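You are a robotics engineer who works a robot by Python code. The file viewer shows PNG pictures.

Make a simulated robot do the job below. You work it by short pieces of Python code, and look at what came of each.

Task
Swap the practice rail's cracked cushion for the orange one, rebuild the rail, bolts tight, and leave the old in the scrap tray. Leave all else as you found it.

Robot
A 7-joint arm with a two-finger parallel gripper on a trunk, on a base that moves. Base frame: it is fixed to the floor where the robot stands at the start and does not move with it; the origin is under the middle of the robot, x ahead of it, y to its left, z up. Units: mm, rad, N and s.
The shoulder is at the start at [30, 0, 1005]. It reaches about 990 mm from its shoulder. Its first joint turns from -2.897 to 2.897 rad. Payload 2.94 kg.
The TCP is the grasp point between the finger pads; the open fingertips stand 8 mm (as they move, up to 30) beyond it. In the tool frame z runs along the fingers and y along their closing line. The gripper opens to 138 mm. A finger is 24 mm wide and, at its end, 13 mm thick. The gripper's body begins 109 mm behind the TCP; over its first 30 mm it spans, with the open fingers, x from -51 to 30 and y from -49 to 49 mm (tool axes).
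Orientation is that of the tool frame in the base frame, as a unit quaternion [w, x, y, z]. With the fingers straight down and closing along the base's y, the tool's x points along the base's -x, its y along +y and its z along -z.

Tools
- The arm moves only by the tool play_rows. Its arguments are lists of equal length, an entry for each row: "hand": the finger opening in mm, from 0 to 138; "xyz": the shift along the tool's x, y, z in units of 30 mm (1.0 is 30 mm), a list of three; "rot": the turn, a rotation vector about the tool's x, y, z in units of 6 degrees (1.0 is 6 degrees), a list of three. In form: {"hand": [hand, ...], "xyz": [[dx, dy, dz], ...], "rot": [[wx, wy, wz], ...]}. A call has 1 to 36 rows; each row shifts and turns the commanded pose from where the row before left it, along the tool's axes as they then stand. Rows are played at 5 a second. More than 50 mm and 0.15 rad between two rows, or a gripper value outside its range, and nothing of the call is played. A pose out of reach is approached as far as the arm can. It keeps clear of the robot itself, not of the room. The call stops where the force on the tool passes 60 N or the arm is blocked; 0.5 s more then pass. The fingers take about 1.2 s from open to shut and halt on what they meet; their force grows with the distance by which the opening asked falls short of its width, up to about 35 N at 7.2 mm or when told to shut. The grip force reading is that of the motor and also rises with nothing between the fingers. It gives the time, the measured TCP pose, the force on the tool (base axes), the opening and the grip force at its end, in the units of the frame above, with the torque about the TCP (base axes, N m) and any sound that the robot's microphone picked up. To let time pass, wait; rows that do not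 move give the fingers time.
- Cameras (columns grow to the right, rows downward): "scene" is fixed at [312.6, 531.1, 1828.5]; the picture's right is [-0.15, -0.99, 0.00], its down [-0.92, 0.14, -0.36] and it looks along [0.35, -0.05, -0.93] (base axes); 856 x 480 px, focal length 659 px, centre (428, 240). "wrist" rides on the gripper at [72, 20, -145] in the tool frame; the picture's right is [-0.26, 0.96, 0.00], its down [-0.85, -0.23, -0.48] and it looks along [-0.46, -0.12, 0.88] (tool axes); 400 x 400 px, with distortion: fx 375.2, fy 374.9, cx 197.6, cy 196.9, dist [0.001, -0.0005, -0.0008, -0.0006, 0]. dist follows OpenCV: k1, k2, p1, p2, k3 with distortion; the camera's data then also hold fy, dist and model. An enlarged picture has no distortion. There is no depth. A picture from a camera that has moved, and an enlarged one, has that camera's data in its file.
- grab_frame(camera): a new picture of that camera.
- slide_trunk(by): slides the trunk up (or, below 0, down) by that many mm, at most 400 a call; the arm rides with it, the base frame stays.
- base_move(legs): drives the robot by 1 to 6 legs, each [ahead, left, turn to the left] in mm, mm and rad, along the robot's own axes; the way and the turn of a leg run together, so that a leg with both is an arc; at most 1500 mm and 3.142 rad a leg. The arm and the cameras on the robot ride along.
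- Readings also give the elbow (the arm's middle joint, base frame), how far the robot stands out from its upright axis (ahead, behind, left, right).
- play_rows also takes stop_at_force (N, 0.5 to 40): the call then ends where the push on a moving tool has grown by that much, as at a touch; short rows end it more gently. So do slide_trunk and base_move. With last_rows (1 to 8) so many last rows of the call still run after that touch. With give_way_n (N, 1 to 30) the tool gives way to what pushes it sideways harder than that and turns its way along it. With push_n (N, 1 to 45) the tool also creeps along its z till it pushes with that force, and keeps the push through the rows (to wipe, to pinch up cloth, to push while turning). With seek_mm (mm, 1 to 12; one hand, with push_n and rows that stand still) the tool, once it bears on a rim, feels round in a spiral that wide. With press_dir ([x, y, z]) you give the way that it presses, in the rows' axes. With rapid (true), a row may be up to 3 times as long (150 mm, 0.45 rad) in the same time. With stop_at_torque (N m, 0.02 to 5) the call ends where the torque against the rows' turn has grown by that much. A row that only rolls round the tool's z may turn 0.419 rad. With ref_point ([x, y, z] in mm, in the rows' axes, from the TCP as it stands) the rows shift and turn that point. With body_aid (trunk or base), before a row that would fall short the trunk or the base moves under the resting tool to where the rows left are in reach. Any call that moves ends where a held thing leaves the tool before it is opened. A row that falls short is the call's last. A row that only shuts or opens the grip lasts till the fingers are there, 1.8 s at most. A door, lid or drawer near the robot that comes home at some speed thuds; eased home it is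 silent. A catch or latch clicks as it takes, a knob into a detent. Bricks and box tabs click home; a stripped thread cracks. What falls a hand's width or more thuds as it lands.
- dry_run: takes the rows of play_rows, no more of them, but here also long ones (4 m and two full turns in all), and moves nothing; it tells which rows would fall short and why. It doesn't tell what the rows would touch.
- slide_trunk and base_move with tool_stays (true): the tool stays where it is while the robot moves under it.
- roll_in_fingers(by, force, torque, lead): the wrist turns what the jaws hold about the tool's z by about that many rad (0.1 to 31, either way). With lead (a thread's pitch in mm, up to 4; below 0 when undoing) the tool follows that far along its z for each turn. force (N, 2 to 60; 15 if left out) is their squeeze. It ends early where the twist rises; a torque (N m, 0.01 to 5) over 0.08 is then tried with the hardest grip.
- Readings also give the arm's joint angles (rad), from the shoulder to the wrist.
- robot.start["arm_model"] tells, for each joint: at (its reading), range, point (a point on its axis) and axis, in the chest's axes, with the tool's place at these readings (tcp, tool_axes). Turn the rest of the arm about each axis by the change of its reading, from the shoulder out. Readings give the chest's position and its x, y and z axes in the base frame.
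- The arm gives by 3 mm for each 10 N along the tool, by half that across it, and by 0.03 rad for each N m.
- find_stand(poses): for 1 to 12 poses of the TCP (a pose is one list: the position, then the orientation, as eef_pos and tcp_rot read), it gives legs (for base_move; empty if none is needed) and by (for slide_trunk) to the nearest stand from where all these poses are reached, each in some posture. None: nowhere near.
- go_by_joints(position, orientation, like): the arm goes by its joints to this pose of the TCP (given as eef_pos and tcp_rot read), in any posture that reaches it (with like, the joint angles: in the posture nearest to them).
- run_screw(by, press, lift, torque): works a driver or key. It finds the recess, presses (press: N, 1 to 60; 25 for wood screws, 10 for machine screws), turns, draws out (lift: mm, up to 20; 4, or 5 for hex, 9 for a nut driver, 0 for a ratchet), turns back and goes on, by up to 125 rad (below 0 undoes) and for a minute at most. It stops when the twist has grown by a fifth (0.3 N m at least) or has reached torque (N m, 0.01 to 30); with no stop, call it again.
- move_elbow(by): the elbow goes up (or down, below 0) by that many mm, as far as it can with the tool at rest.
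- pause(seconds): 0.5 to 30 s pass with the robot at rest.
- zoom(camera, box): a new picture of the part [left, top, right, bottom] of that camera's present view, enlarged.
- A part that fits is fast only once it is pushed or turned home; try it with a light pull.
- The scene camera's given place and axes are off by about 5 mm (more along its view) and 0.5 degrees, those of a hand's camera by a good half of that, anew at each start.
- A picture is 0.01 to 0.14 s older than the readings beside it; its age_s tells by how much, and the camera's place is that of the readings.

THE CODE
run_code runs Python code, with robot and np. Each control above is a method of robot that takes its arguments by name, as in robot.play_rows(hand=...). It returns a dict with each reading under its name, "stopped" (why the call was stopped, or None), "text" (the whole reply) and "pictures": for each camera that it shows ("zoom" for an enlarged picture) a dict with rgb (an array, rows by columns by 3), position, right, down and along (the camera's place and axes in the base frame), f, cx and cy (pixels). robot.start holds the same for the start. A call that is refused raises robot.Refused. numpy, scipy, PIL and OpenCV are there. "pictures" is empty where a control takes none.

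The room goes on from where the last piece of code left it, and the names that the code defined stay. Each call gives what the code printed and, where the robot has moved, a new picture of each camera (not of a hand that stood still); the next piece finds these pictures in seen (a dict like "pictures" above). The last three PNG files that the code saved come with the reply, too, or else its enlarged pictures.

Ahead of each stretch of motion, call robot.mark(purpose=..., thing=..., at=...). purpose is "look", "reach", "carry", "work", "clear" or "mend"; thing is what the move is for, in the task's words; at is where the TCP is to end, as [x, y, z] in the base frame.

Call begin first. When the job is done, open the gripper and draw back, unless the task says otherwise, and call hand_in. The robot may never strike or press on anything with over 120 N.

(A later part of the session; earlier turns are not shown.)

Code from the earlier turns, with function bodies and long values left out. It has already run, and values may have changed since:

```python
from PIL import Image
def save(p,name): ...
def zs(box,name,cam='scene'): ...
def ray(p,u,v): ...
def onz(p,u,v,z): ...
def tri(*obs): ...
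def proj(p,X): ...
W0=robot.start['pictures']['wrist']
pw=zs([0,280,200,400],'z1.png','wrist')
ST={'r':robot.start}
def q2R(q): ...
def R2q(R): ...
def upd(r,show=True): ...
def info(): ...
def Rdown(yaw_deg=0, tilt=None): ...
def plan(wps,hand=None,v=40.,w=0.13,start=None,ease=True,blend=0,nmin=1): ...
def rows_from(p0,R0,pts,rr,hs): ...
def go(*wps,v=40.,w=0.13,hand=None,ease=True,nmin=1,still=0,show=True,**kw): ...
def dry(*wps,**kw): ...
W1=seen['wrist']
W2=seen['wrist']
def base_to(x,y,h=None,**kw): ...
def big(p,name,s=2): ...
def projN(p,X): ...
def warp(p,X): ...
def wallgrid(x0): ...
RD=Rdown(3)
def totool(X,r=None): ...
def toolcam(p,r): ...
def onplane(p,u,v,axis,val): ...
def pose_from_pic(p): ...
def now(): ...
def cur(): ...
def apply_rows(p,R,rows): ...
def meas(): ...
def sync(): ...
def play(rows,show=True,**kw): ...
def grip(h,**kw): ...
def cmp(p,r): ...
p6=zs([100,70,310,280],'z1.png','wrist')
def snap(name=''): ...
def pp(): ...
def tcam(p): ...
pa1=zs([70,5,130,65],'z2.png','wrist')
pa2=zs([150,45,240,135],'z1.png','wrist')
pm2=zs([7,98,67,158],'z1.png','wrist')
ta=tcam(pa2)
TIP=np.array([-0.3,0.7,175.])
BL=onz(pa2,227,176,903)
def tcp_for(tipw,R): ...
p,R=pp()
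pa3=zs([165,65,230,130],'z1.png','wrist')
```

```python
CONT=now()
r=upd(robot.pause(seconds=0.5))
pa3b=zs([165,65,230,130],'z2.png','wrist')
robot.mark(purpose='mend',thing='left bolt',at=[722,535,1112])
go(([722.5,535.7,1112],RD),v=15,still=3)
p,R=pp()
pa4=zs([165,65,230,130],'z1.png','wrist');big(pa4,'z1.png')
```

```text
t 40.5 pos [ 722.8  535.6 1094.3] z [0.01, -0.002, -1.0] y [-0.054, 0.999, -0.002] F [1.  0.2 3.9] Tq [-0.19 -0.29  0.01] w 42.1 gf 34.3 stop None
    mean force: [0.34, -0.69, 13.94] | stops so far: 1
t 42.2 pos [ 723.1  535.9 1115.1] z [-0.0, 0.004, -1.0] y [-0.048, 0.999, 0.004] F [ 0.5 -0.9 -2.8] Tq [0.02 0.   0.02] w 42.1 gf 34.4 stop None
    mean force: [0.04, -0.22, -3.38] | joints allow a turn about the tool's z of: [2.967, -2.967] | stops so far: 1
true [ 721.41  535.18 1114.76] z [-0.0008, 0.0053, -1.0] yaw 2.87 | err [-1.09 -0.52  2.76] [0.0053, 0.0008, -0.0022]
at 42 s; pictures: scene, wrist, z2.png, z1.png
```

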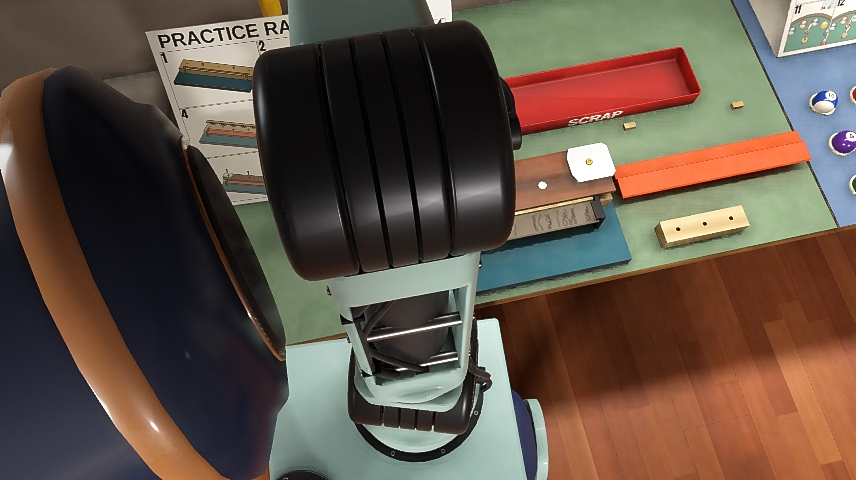

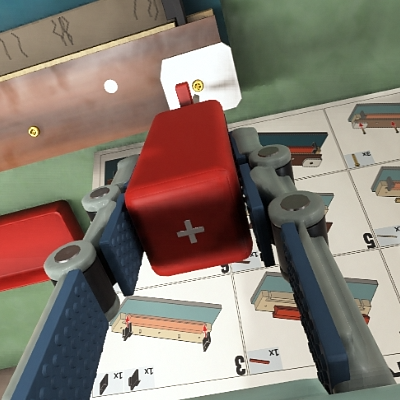

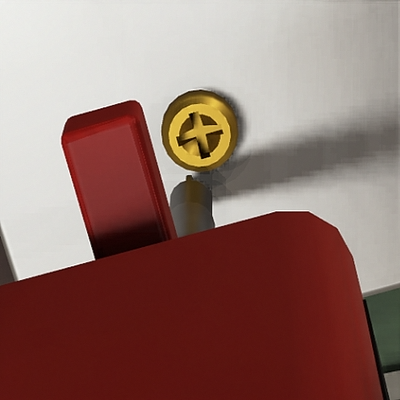

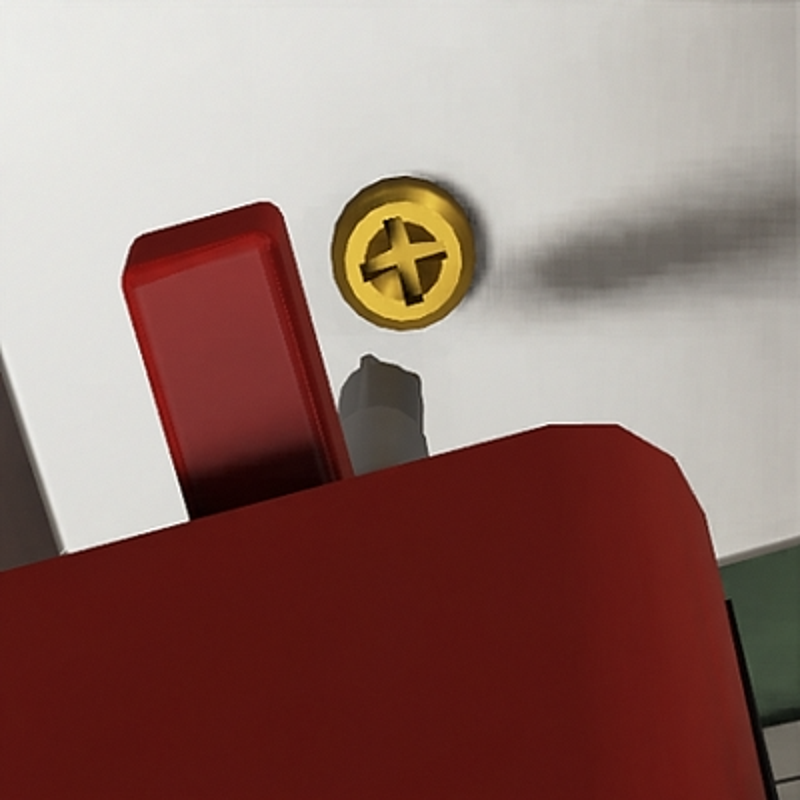

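```python
p8=zs([100,70,310,280],'z1.png','wrist')
a=Image.fromarray(p6['rgb']).resize((800,800),Image.BICUBIC);b=Image.fromarray(p8['rgb']).resize((800,800),Image.BICUBIC)
Image.fromarray(np.hstack([np.array(a),np.array(b)])).save('z1.png')
def cross_fit(p):
    im=p['rgb'].astype(float); h,w,_=im.shape
    m=((im[...,1]>75)&(im[...,2]>70)&(np.abs(im[...,0]-im[...,1])<45)).astype(np.uint8)
    m[:260]=0;m[350:]=0;m[:,:125]=0;m[:,215:]=0
    v,u=np.nonzero(m); return u.mean(),v.mean(),len(u),np.sqrt(u.var()+v.var())
print(cross_fit(p6),cross_fit(p8))
print('contact',CONT[0],'pause',pose_from_pic(pa3b)[0])
print('bolt',tri((pa2,227,176),(pa3,232,140),(pa4,202,130),(W2,16,44),(W1,75.5,252)))
for q,(u,v) in ((pa2,(227,176)),(pa3,(232,140)),(pa3b,(199,135)),(pa4,(202,130))): print(onz(q,u,v,905))
```

```text
(np.float64(168.69652855543114), np.float64(307.1545352743561), 893, np.float64(14.949764081876454)) (np.float64(173.2963503649635), np.float64(306.33868613138685), 685, np.float64(14.278883683974833))
contact [ 724.55  535.38 1092.43] pause [ 724.41  535.51 1092.39]
bolt (array([721.99, 536.3 , 903.54]), [0.72, 2.17, 0.66, 1.8, 1.98])
[722.41 536.51 905.  ]
[723.88 536.21 905.  ]
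[723.53 535.96 905.  ]
[722.26 536.7  905.  ]
at 42 s; pictures: z1.png
```

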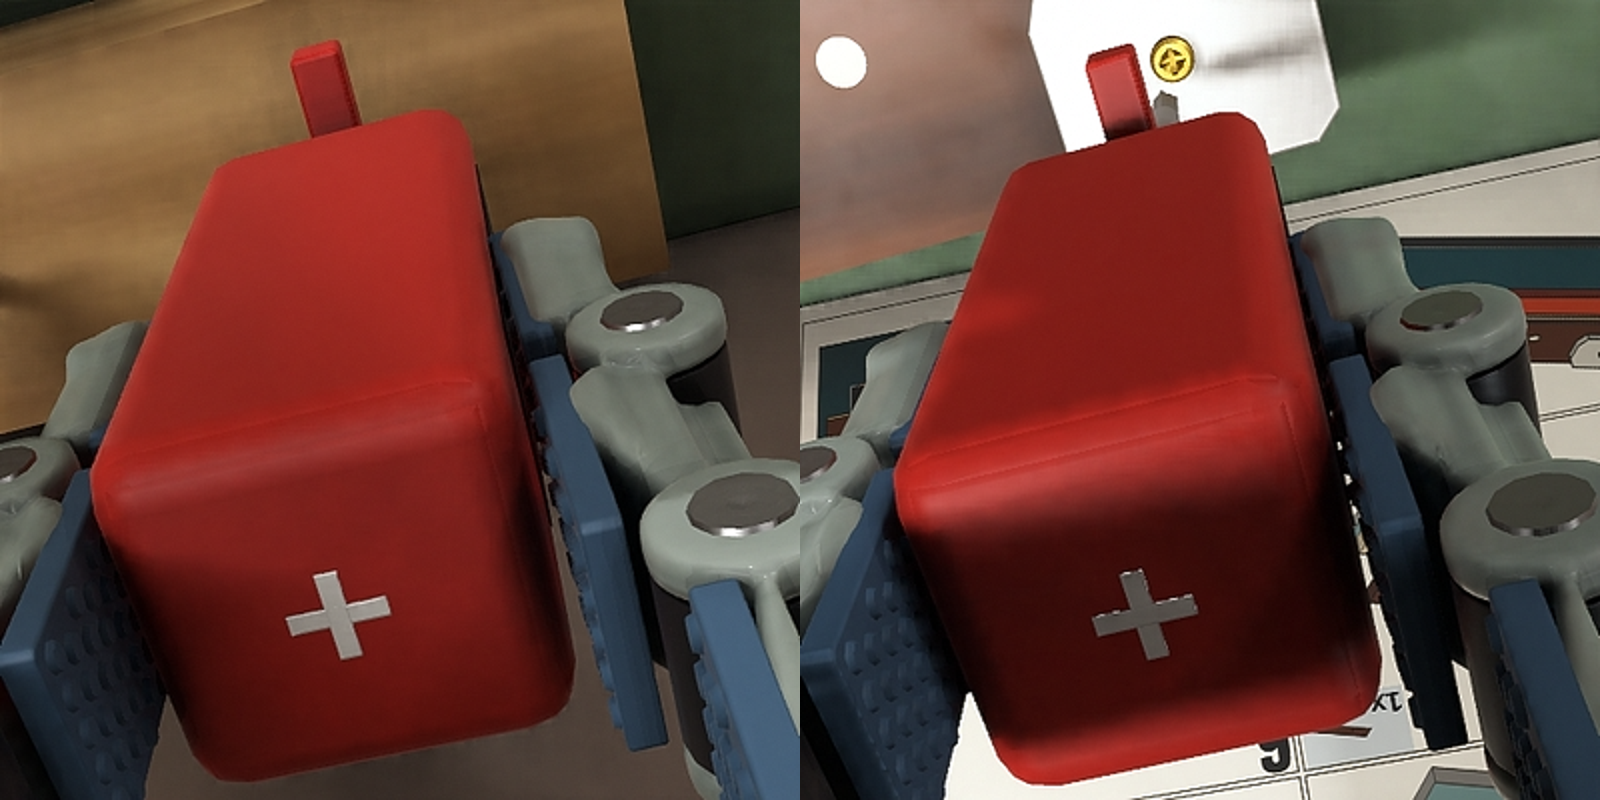

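```python
t4=tcam(pa4); TIP=onz(t4,383/2,379/2,194); print(TIP)
BL=onz(pa4,202,130,904); print(BL)
def fine(target,R,v=10,**kw):
    # shift the commanded pose by the measured error to the target
    p,Q=now(); c,C=ST['cmd']
    ST['cmd']=(p,Q)
    return go((target,R),v=v,**kw)
robot.mark(purpose='reach',thing='left bolt',at=tcp_for(BL+[0,0,6],RD).tolist())
fine(tcp_for(BL+[0,0,6],RD),RD,still=1)
p,R=pp();print('tip',p+R.apply(TIP))
pa5=zs([165,65,230,130],'z1.png','wrist');big(pa5,'z1.png')
```

```text
[ -5.61  -2.46 194.  ]
[722.46 536.66 904.  ]
t 43.3 pos [ 716.8  539.3 1103.4] z [0.0, -0.006, -1.0] y [-0.052, 0.999, -0.006] F [ 0.2  0.5 -3. ] Tq [0.02 0.02 0.  ] w 42.1 gf 34.3 stop None
    joints allow a turn about the tool's z of: [2.967, -2.967] | stops so far: 1
true [ 717.86  538.79 1103.52] z [0.0004, -0.0051, -1.0] yaw 2.80 | err [ 1.13 -0.03 -0.48] [-0.0051, -0.0004, -0.0035]
tip [723.67 535.61 909.53]
at 43 s; pictures: scene, wrist, z1.png
```

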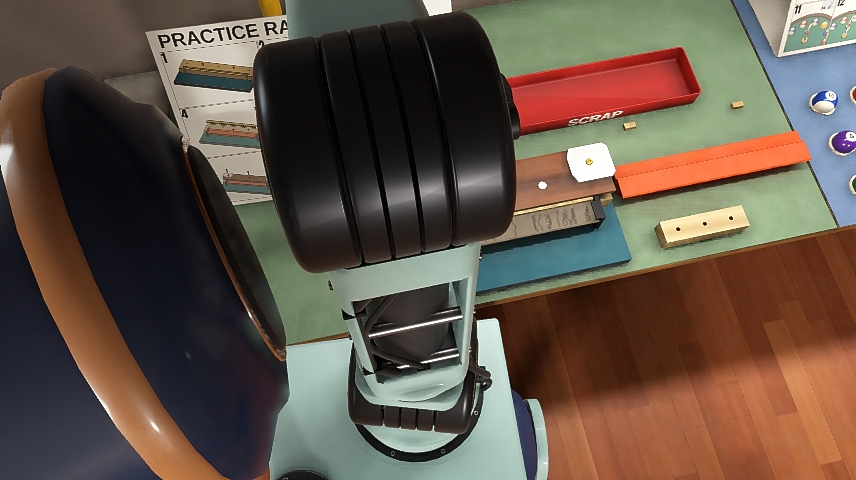

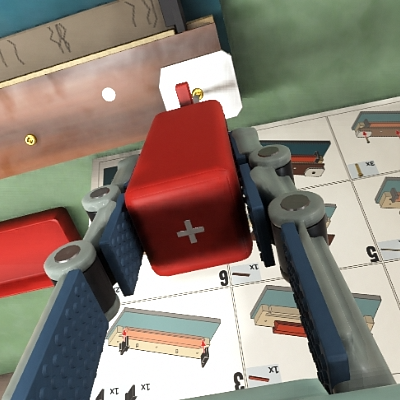

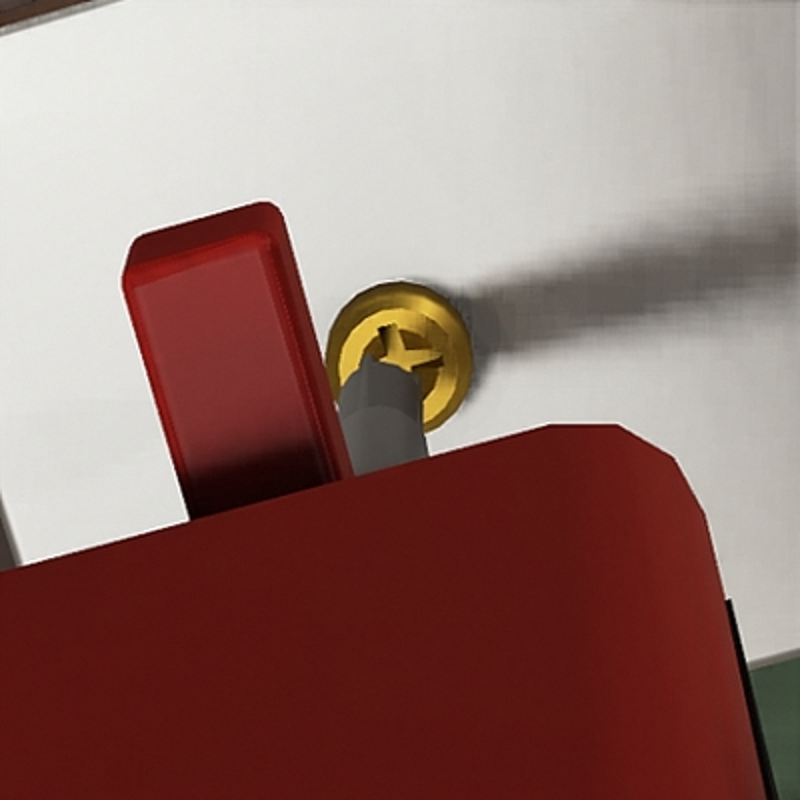

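```python
print(onz(pa5,399/2,365/2,904))
robot.mark(purpose='work',thing='left bolt',at=[718,539,1100])
r=upd(robot.run_screw(by=-125,press=12,lift=4)); sync()
print({k:v for k,v in r.items() if k not in ('text','pictures')})
p,R=pp();print('tip',p+R.apply(TIP))
pa6=zs([165,65,230,130],'z1.png','wrist');big(pa6,'z1.png')
```

```text
[724.19 536.66 904.  ]
t 79.9 pos [ 722.1  540.2 1095.5] z [-0.018, -0.01, -1.0] y [-0.054, 0.998, -0.01] F [ 0.   0.6 -3.6] Tq [ 0.    0.01 -0.02] w 42.1 gf 34.9 stop it comes no further out
    stops so far: 1 | turned: 0.0 | stopped: it comes no further out
{'stopped': 'it comes no further out', 'time': 79.9, 'eef_pos': [722.1, 540.2, 1095.5], 'tcp_rot': [-0.009, -0.027, 1.0, -0.005], 'force': [0.0, 0.6, -3.6], 'wrist_torque': [0.0, 0.01, -0.02], 'width': 42.1, 'gripper_force': 34.9, 'joint angles': [0.218, 0.024, 0.304, 2.327, -0.023, 0.81, 0.031], 'elbow': [455.9, 523.2, 1586.5], 'trunk travel left (down, up)': [-450.0, 3.0], 'robot x, y, heading': [380.5, 519.9, -0.014], 'stands out': [395.0, 283.0, 283.0, 283.0], 'chest position': [381.9, 522.1, 1230.6], 'chest axes': [[0.9999, -0.0136, -0.0002], [0.0136, 0.9999, 0.0], [0.0002, 0.0, 1.0]], 'stops so far': 1, 'turned': 0.0}
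true [ 722.48  540.49 1097.06] z [-0.0154, -0.0098, -0.9998] yaw 3.18 | err [0. 0. 0.] [0.0, 0.0, 0.0]
tip [725.24 536.45 903.03]
at 80 s; pictures: scene, wrist, z1.png
```

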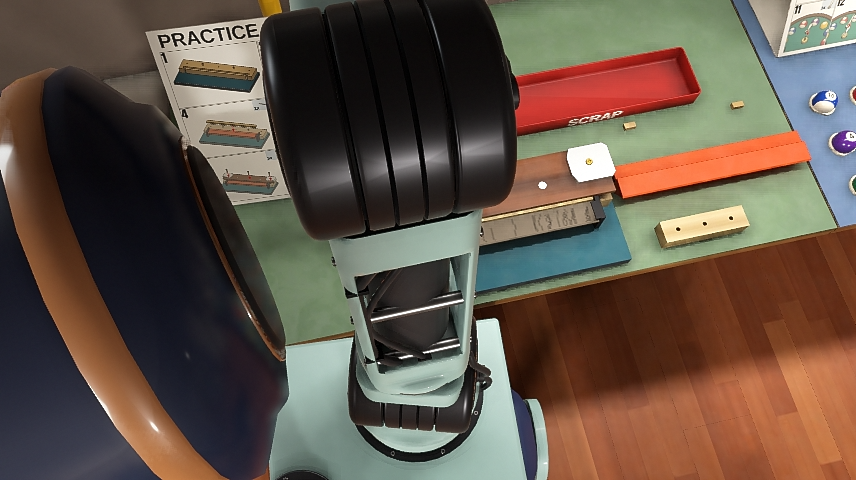

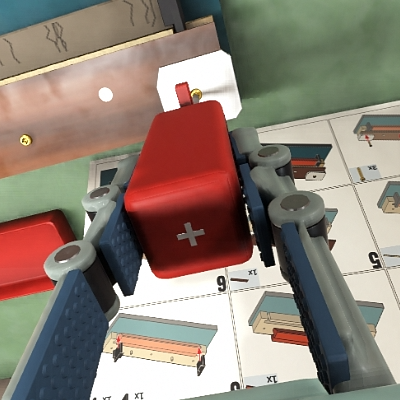

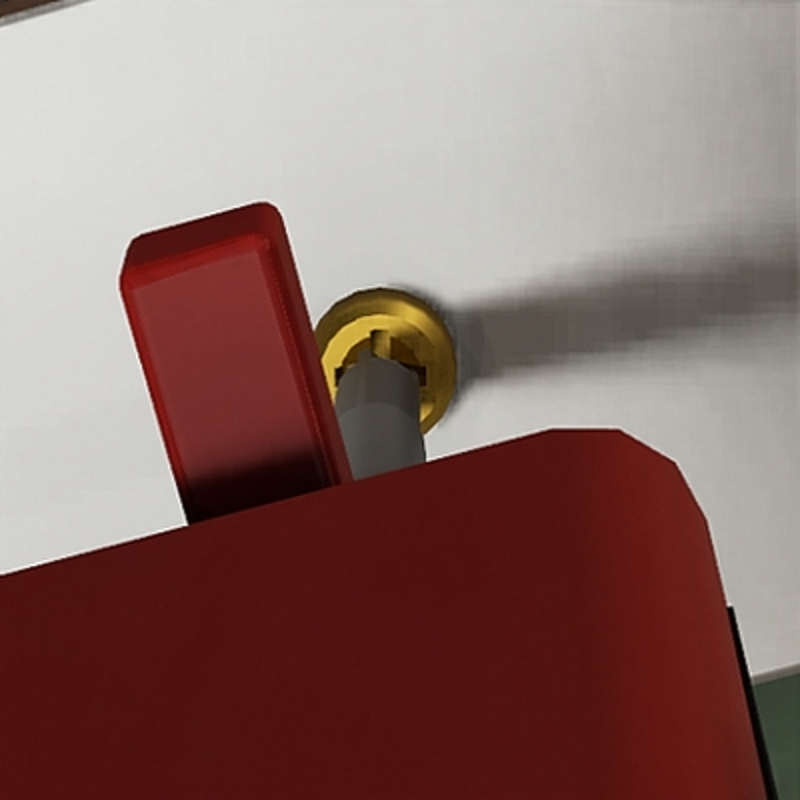

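```python
RB=Rdown(-176.5)
p0,R0=cur()
wps=[(p0+[0,0,35],RD),([650,330,1135],Rdown(-85)),([548,115,1085],Rdown(-170)),([535,105,1030],RB)]
dry(*wps,w=0.14)
```

```text
26 every row is in reach
at 80 s; pictures: scene, wrist
```

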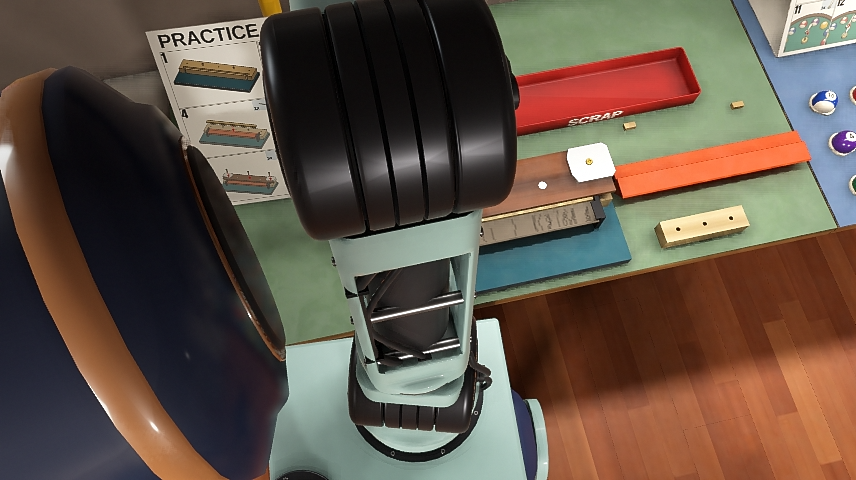

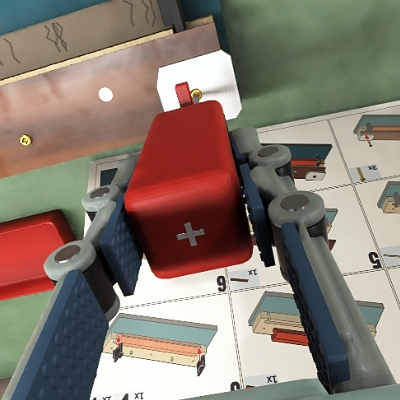

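```python
A3=snap('a3')
robot.mark(purpose='carry',thing="driver's direction bar",at=[535,105,1030])
go(*wps,w=0.135)
pp();B1=snap('b1');info()
```

```text
t 85.8 pos [ 535.   106.2 1027.6] z [0.002, 0.002, -1.0] y [0.062, -0.998, -0.002] F [ 0.  -0.2 -3.6] Tq [-0.03 -0.04 -0.02] w 42.1 gf 34.6 stop None
    joints allow a turn about the tool's z of: [2.094, -5.76] | stops so far: 1
true [ 535.39  106.16 1026.85] z [0.0026, 0.002, -1.0] yaw -176.56 | err [ 0.39  1.16 -3.15] [0.002, -0.0026, -0.0011]
joint angles [0.897, 0.464, -0.445, 2.004, 0.295, 0.737, 1.545]
elbow [517.2, 364.9, 1537.7]
trunk travel left (down, up) [-450.0, 3.0]
robot x, y, heading [380.5, 519.8, -0.014]
stands out [283.0, 283.0, 283.0, 464.0]
chest position [381.8, 522.0, 1230.2]
at 86 s; pictures: scene, wrist
```

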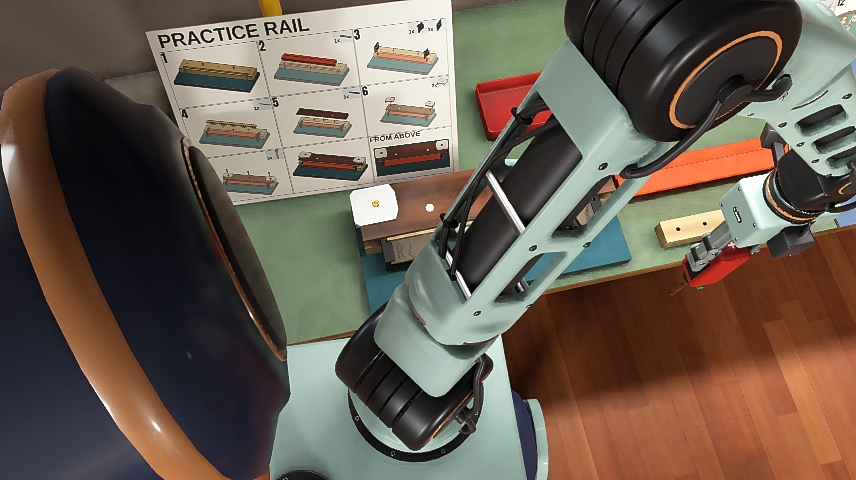

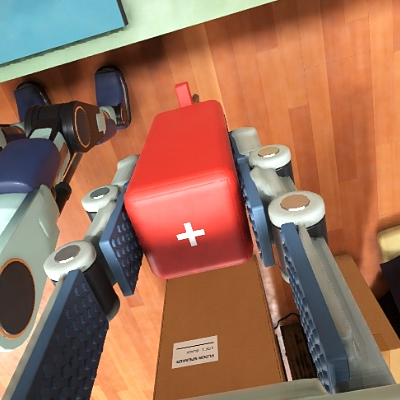

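```python
sd=zs([655,215,775,305],'z1.png')
pb1=zs([90,0,290,130],'z2.png','wrist');big(pb1,'z2.png')
p,R=now()
for z in (0,50,71,85,100,150,194): print(z,proj(sd,p+R.apply([0,0,z])))
```

```text
0 [493.9  214.68]
50 [410.24 279.89]
71 [377.64 305.3 ]
85 [356.68 321.64]
100 [334.86 338.65]
150 [266.59 391.86]
194 [211.64 434.7 ]
at 86 s; pictures: z1.png, z2.png
```

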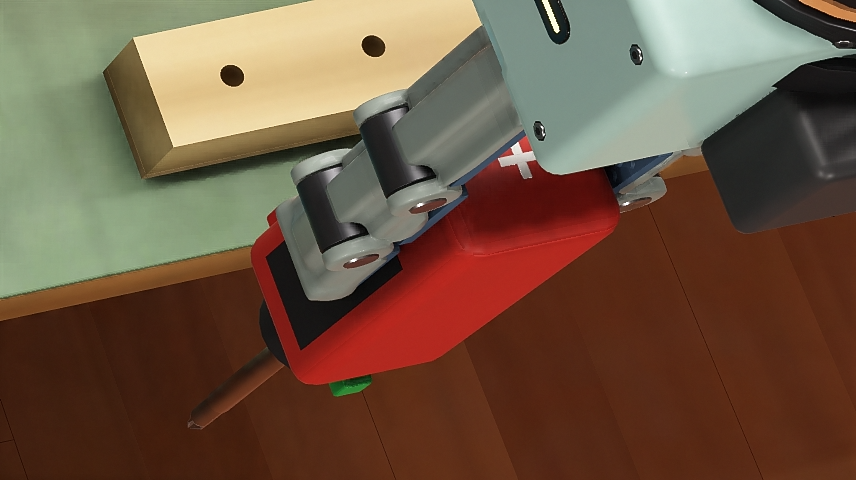

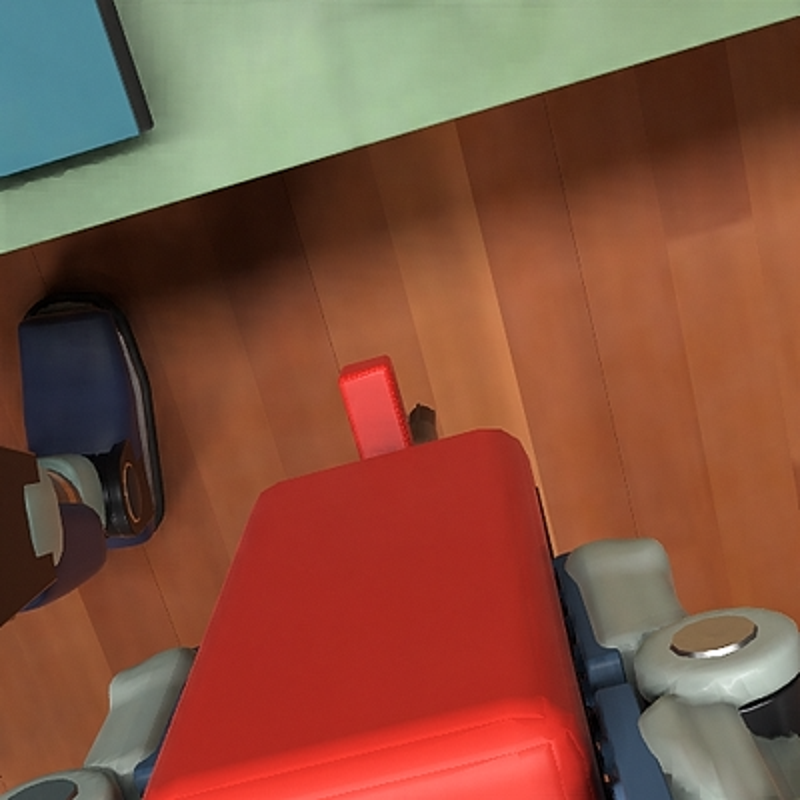

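```python
sd2=zs([680,250,725,295],'z1.png')
p,R=now()
a=proj(sd,p+R.apply([-0.9,-2.4,-32]));b=proj(sd,p+R.apply(TIP));print(a-[517,160],b-[190,428])
sh=((a-[517,160])+(b-[190,428]))/2
tc=toolcam(sd,dict(eef_pos=p,tcp_rot=R2q(R)))
for n,(u,v) in dict(green=(352,389),red=(272,212)).items():
    print(n,onplane(tc,u+sh[0],v+sh[1],1,-2),[onz(tc,u+sh[0],v+sh[1],z) for z in (80,85,90)])
for n,(u,v) in dict(b1=(305,381),b2=(252,250)).items(): print(n,onplane(tc,u+sh[0],v+sh[1],1,-21))
print('plate corner top',tri((pb1,70,67),(pw,216,322)),'bottom',tri((pb1,77,63),(pw,220,301)))
for z in (810,815,820): print(z,onz(pb1,0,125.5,z),onz(pb1,400,8.5,z), onz(W0,0,358,z),onz(W0,400,257,z))
```

```text
[27.21 14.61] [20.19 26.49]
green [-23.3   -2.    88.44] [array([-24.92,  -6.14,  80.  ]), array([-23.96,  -3.69,  85.  ]), array([-23.  ,  -1.23,  90.  ])]
red [29.56 -2.   95.42] [array([25.71, -9.51, 80.  ]), array([26.96, -7.08, 85.  ]), array([28.21, -4.64, 90.  ])]
b1 [-21.8 -21.   72.4]
b2 [ 15.44 -21.    74.55]
plate corner top (array([596.44, 149.96, 843.52]), [2.88, 2.88]) bottom (array([596.44, 149.66, 825.19]), [3.44, 3.44])
810 [580.26 197.07 810.  ] [590.42  14.58 810.  ] [578.84 -38.07 810.  ] [537.84 581.66 810.  ]
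815 [580.64 195.59 815.  ] [590.66  15.62 815.  ] [573.74 -32.64 815.  ] [533.25 579.42 815.  ]
820 [581.03 194.11 820.  ] [590.9   16.66 820.  ] [568.65 -27.21 820.  ] [528.66 577.19 820.  ]
at 86 s; pictures: z1.png
```

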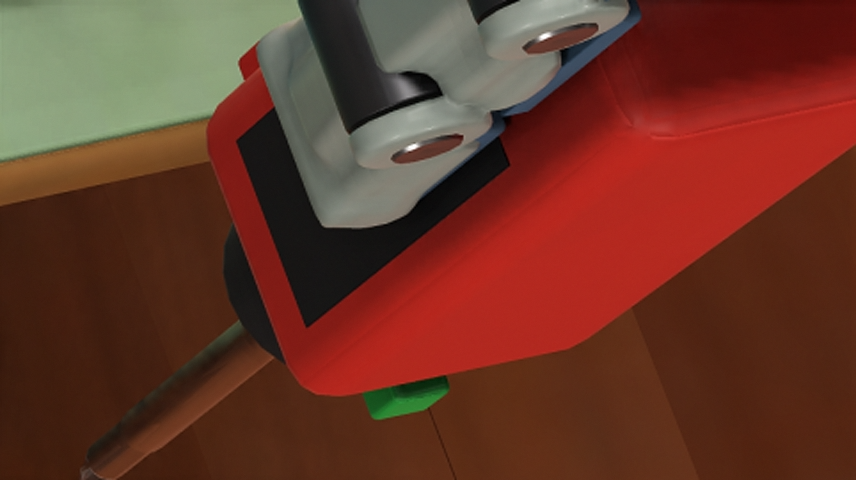

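```python
for z in (810,815,820,825):
    a,b=onz(pw,0,337,z),onz(pw,400,240,z); c,d=onz(pb1,0,125.5,z),onz(pb1,400,8.5,z)
    f=lambda a,b,y:a[0]+(b[0]-a[0])*(y-a[1])/(b[1]-a[1])
    print(z,f(a,b,105),f(c,d,105))
robot.mark(purpose='reach',thing="driver's direction bar",at=[543,105,898])
go(([543,105,898],RB),v=30,still=1)
pp();B2=snap('b2')
pb2=zs([130,40,260,170],'z2.png','wrist');big(pb2,'z2.png')
sd3=zs([630,220,720,300],'z1.png')
```

```text
810 594.541584459933 585.3883252073505
815 589.4751215090212 585.6864302037751
820 584.4086585581092 585.9845352001997
825 579.3421956071973 586.2826401966244
t 87.5 pos [544.5 102.5 895.8] z [0.002, 0.0, -1.0] y [0.064, -0.998, 0.0] F [-0.1  0.  -2.7] Tq [-0.01 -0.01  0.03] w 42.1 gf 34.4 stop None
    joints allow a turn about the tool's z of: [2.094, -5.76] | stops so far: 1
true [545.38 102.89 894.96] z [0.0034, 0.0001, -1.0] yaw -176.49 | err [ 2.38 -2.11 -3.04] [0.0001, -0.0034, 0.0002]
at 88 s; pictures: scene, wrist, z2.png, z1.png
```

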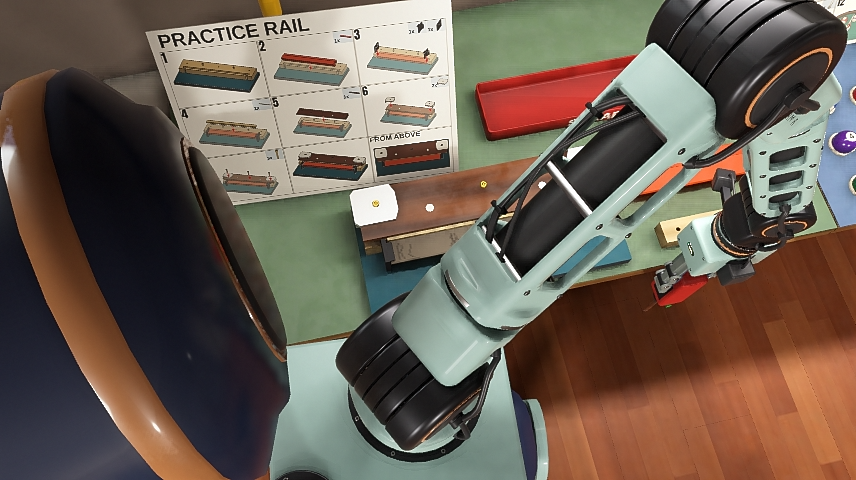

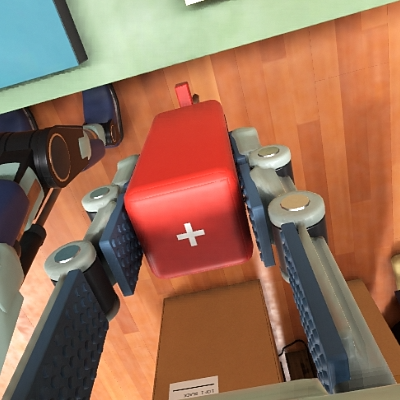

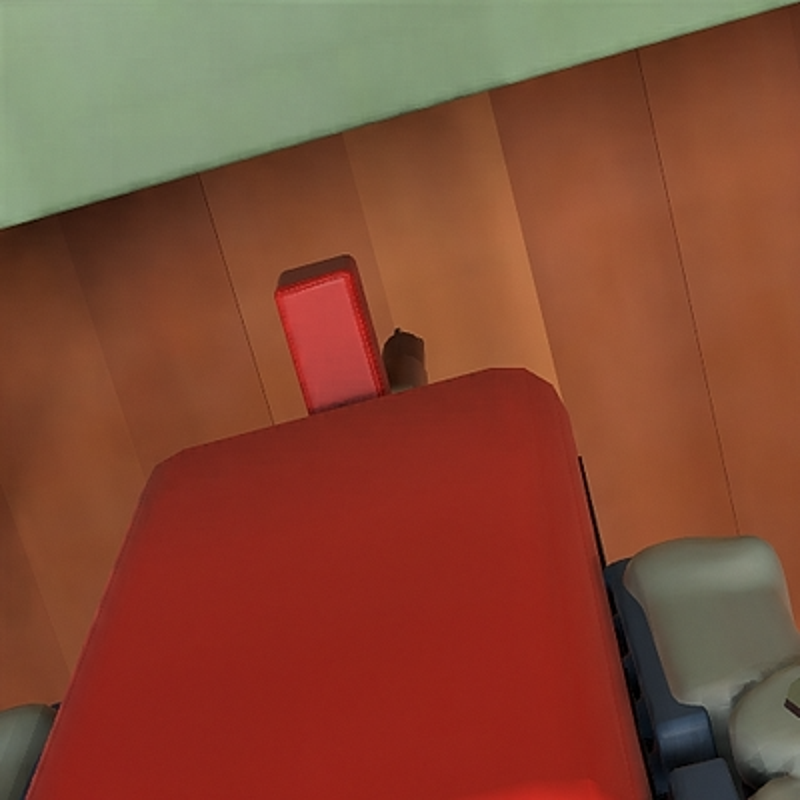

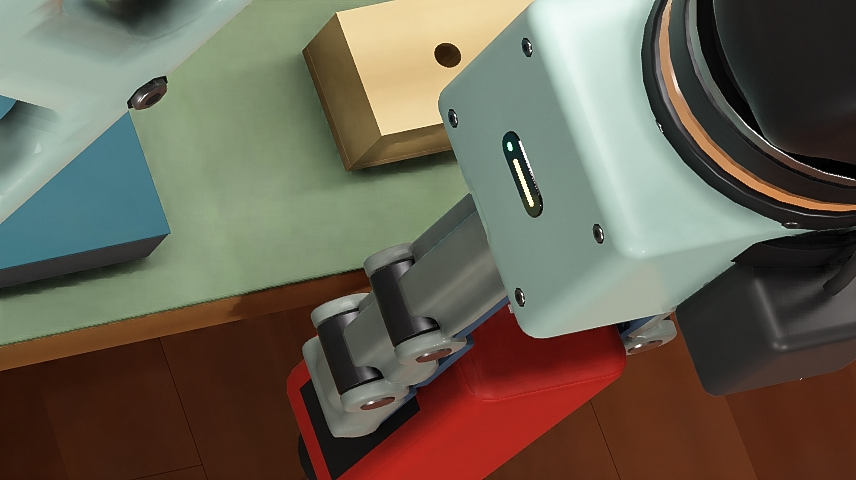

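```python
robot.mark(purpose='work',thing="driver's direction bar",at=[569,104.5,897])
sync()
go(([553,103.5,897],RB),([570,104.5,897],RB),v=3,stop_at_force=7)
pp()
pb3=zs([130,40,260,170],'z2.png','wrist');big(pb3,'z2.png')
sd3=zs([630,220,720,310],'z1.png')
```

```text
t 89.9 pos [568.7 106.7 896.9] z [-0.004, 0.002, -1.0] y [0.062, -0.998, -0.002] F [-2.  -0.2 -2.2] Tq [0.01 0.15 0.  ] w 42.1 gf 34.1 stop None
    joints allow a turn about the tool's z of: [2.094, -5.76] | heard: click | stops so far: 1
true [568.58 106.64 896.4 ] z [-0.0054, 0.0004, -1.0] yaw -176.34 | err [-1.42  2.14 -0.6 ] [0.0004, 0.0054, 0.0028]
at 90 s; pictures: scene, wrist, z2.png, z1.png
```

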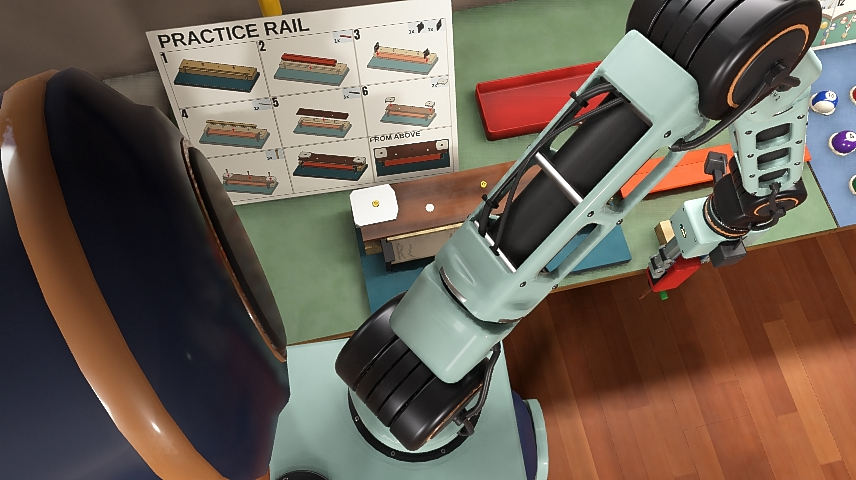

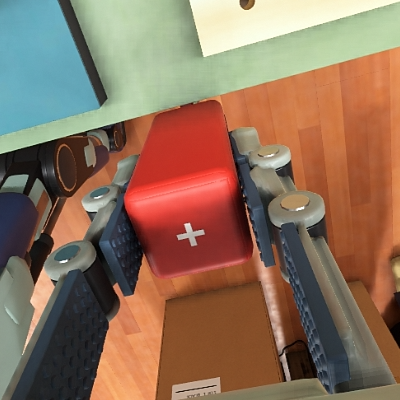

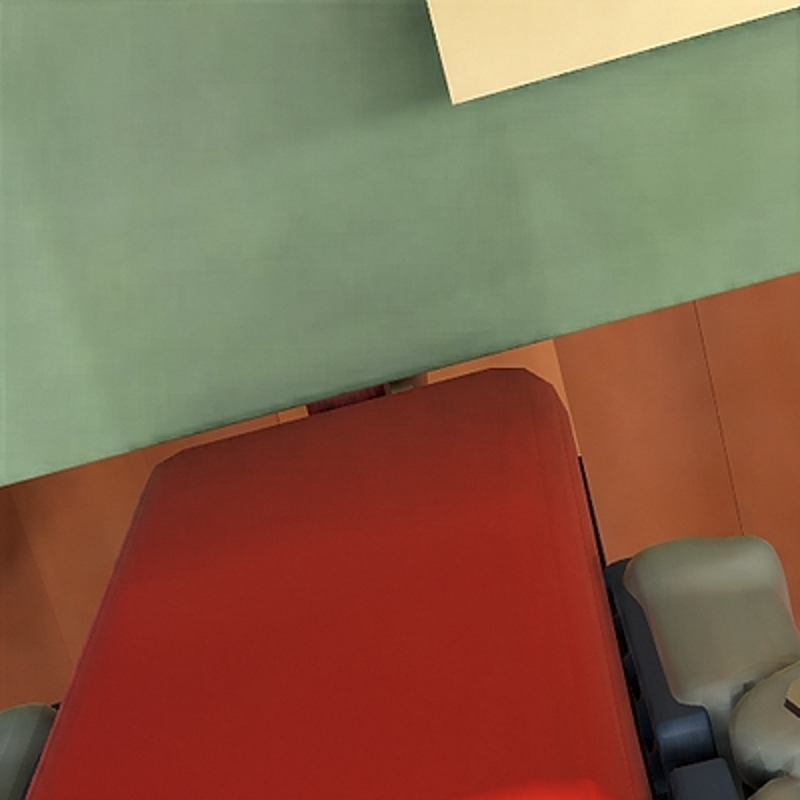

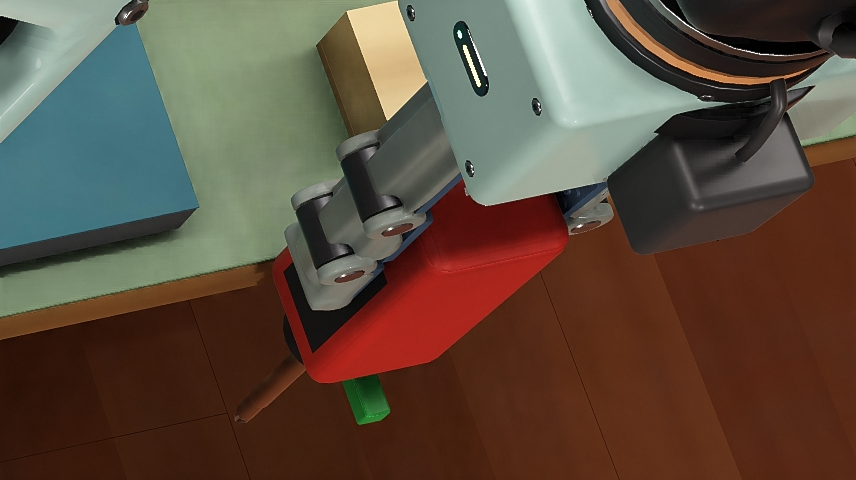

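```python
B3=snap('b3')
pb3h=zs([185,0,265,80],'z1.png','wrist'); pb3c=zs([60,60,140,140],'z2.png','wrist')
Image.fromarray(np.hstack([pb3h['rgb'],pb3c['rgb']])).resize((1600,800),Image.BICUBIC).save('z2.png')
BM=np.array([732.1,367.6,900.]); BR=BL+(BM-BL)*2; BR[2]=904; print(BR)
robot.mark(purpose='reach',thing='right bolt',at=tcp_for(BR+[0,0,25],RD).tolist())
go(([552,104,905],RB),([548,108,1040],Rdown(-140)),([600,135,1140],Rdown(-80)),([720,195,1145],Rdown(-5)),(tcp_for(BR+[0,0,25],RD),RD),w=0.135,still=1)
p,R=pp();print('tip',p+R.apply(TIP));C1=snap('c1')
pc1=zs([165,65,230,130],'z1.png','wrist');big(pc1,'z1.png')
```

```text
[741.74 198.54 904.  ]
t 95.4 pos [ 733.7  204.9 1123.9] z [0.0, -0.004, -1.0] y [-0.052, 0.999, -0.004] F [-0.9 -0.5 -2.8] Tq [-0.03 -0.01 -0.03] w 42.1 gf 34.8 stop None
    joints allow a turn about the tool's z of: [4.014, -3.142] | stops so far: 1
true [ 733.54  202.63 1122.78] z [0.0019, -0.0025, -1.0] yaw 3.01 | err [-2.46  1.92 -0.22] [-0.0025, -0.0019, 0.0002]
tip [739.65 199.97 928.8 ]
at 95 s; pictures: scene, wrist, z2.png, z1.png
```

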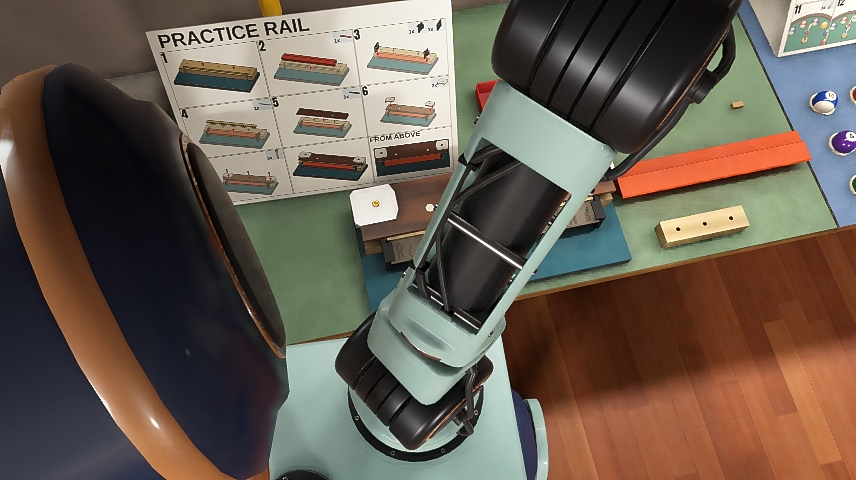

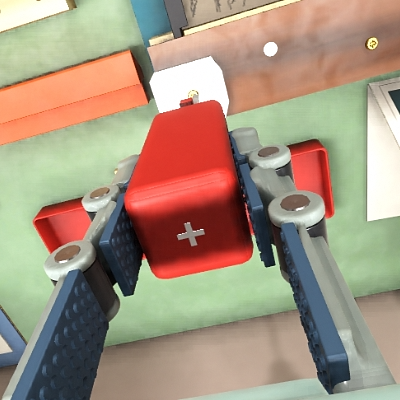

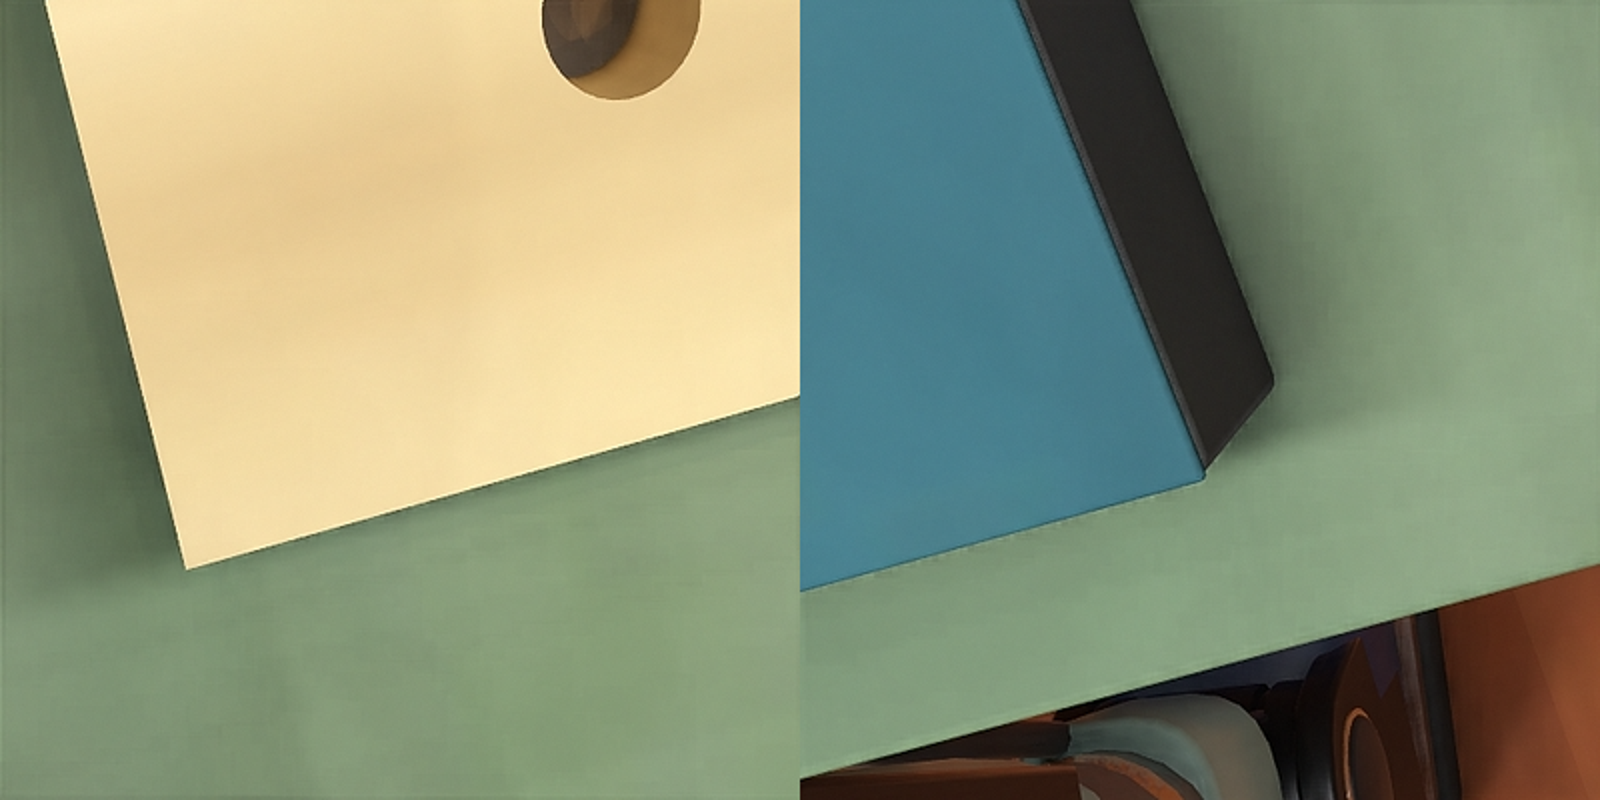

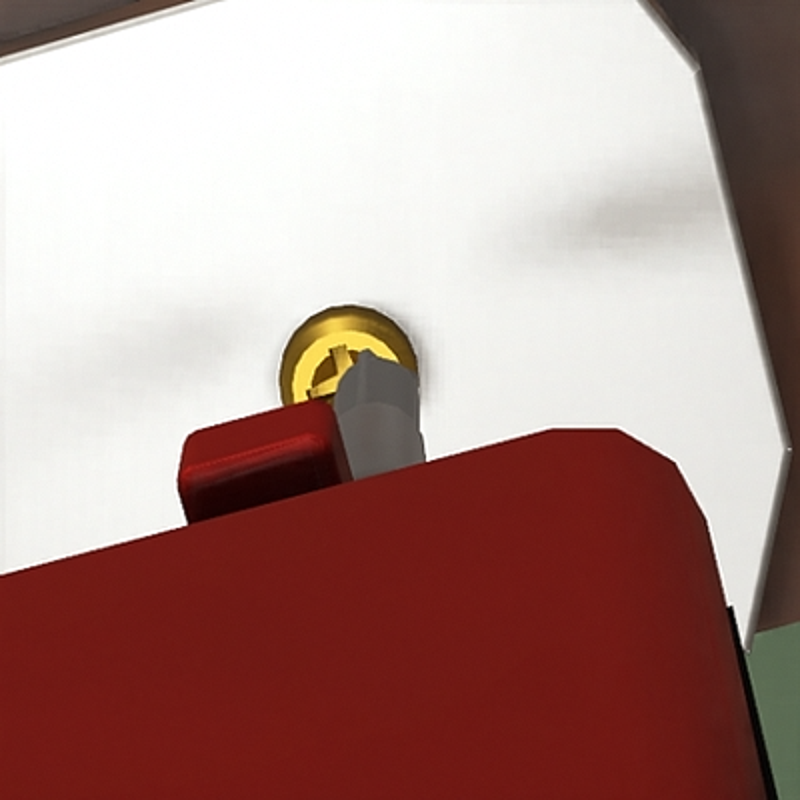

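```python
pcm=zs([340,10,400,70],'z2.png','wrist')
TIP=onz(tcam(pc1),379/2,382/2,193.5);print(TIP)
BR=onz(pc1,348/2,384/2,904);print(BR)
fine(tcp_for(BR+[0,0,6],RD),RD,still=1)
p,R=pp();print('tip',p+R.apply(TIP))
pc2=zs([165,65,230,130],'z1.png','wrist');big(pc2,'z1.png')
```

```text
[ -5.65  -2.75 193.5 ]
[745.26 195.81 904.  ]
t 96.6 pos [ 738.2  199.7 1105. ] z [-0.008, -0.002, -1.0] y [-0.05, 0.999, -0.002] F [ 0.4  0.2 -3.3] Tq [0.02 0.02 0.02] w 42.1 gf 34.3 stop None
    joints allow a turn about the tool's z of: [4.712, -2.967] | stops so far: 1
true [ 739.26  199.3  1104.55] z [-0.0074, 0.0007, -1.0] yaw 2.94 | err [-0.21  1.04  1.05] [0.0007, 0.0074, -0.0011]
tip [743.61 196.97 911.02]
at 97 s; pictures: scene, wrist, z2.png, z1.png
```

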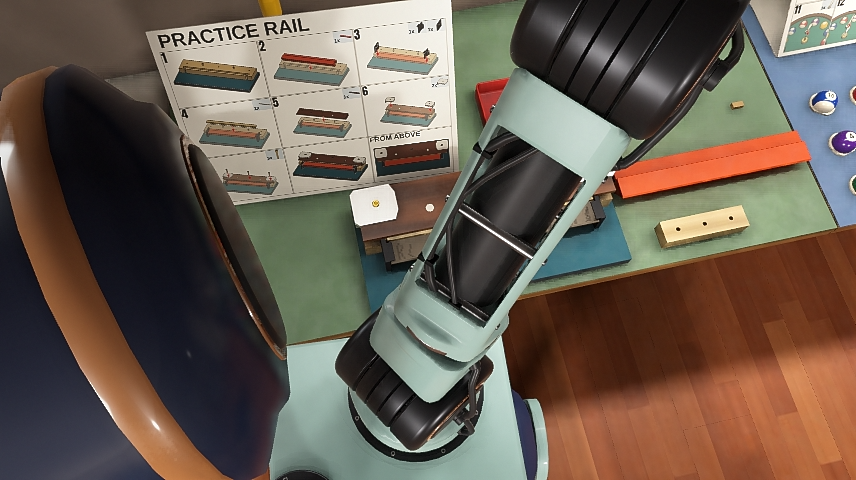

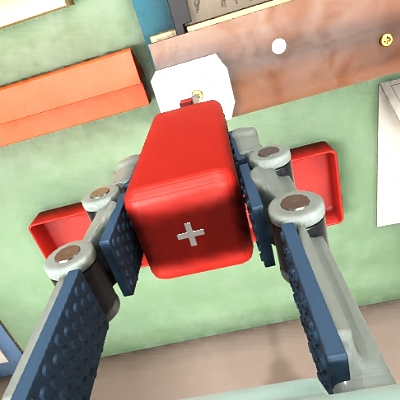

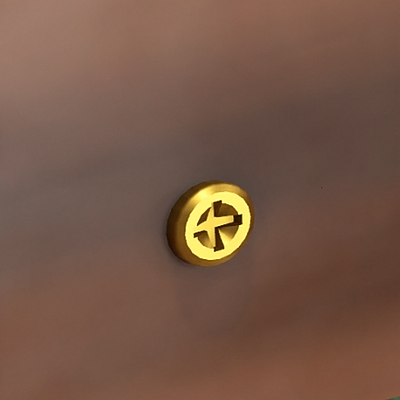

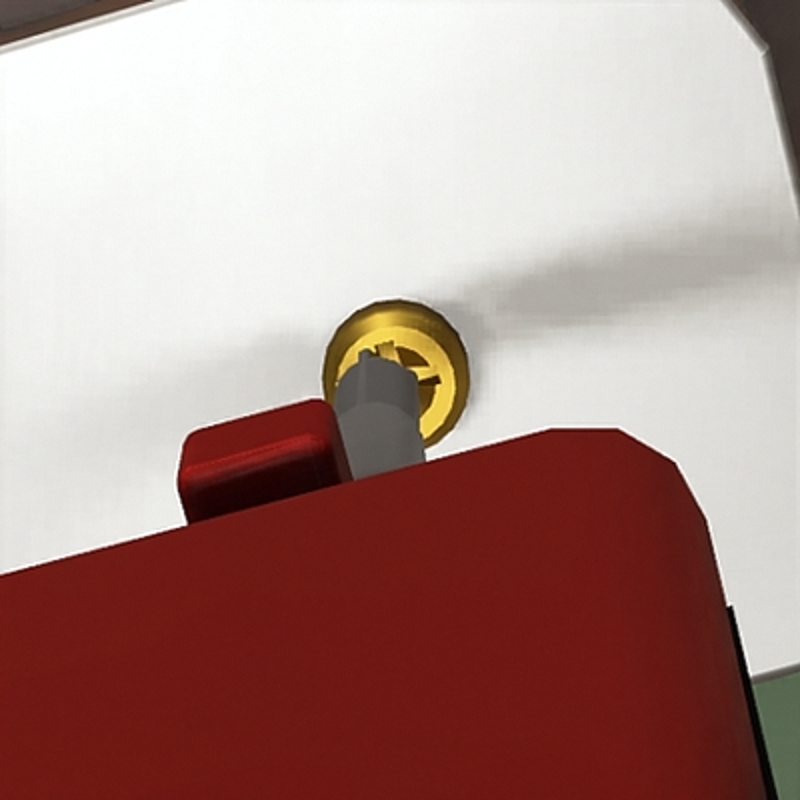

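```python
def nudge(d,v=10,**kw):
    c,C=ST['cmd']; return go((c+np.array(d,float),C),v=v,**kw)
def aim_err(pz,u,v,z):
    p,R=pose_from_pic(pz); t=p+R.apply(TIP); b=onz(pz,u,v,z); return b-t,b
e,b=aim_err(pc2,198,192,904);print(e,b)
nudge([e[0],e[1],-1.5])
robot.mark(purpose='work',thing='right bolt',at=(cur()[0]).tolist())
p,R=pp();print('tip',p+R.apply(TIP))
r=upd(robot.run_screw(by=-125,press=12,lift=4)); sync()
p,R=pp();print('tip',p+R.apply(TIP))
pc3=zs([165,65,230,130],'z1.png','wrist');big(pc3,'z1.png')
```

```text
[ 1.97  0.8  -7.02] [745.57 197.78 904.  ]
t 97.2 pos [ 741.5  200.4 1103.1] z [-0.008, -0.002, -1.0] y [-0.054, 0.999, -0.002] F [ 0.  -0.1 -3.2] Tq [-0.03  0.02 -0.04] w 42.1 gf 34.5 stop None
    joints allow a turn about the tool's z of: [4.712, -2.967] | stops so far: 1
true [ 739.8   200.44 1101.89] z [-0.0058, -0.0005, -1.0] yaw 2.94 | err [-1.65  1.38 -0.11] [-0.0005, 0.0058, -0.001]
tip [744.45 197.9  908.36]
t 180.5 pos [ 747.2  202.7 1099.1] z [-0.026, -0.007, -1.0] y [-0.052, 0.999, -0.005] F [-0.6  0.7 -3.6] Tq [-0.02  0.    0.02] w 42.1 gf 35.0 stop it comes no further out
    stops so far: 1 | turned: 0.0 | stopped: it comes no further out
true [ 745.42  201.37 1099.38] z [-0.0246, -0.0075, -0.9997] yaw 2.84 | err [0. 0. 0.] [0.0, 0.0, 0.0]
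tip [746.43 197.45 905.83]
at 181 s; pictures: scene, wrist, z1.png
```

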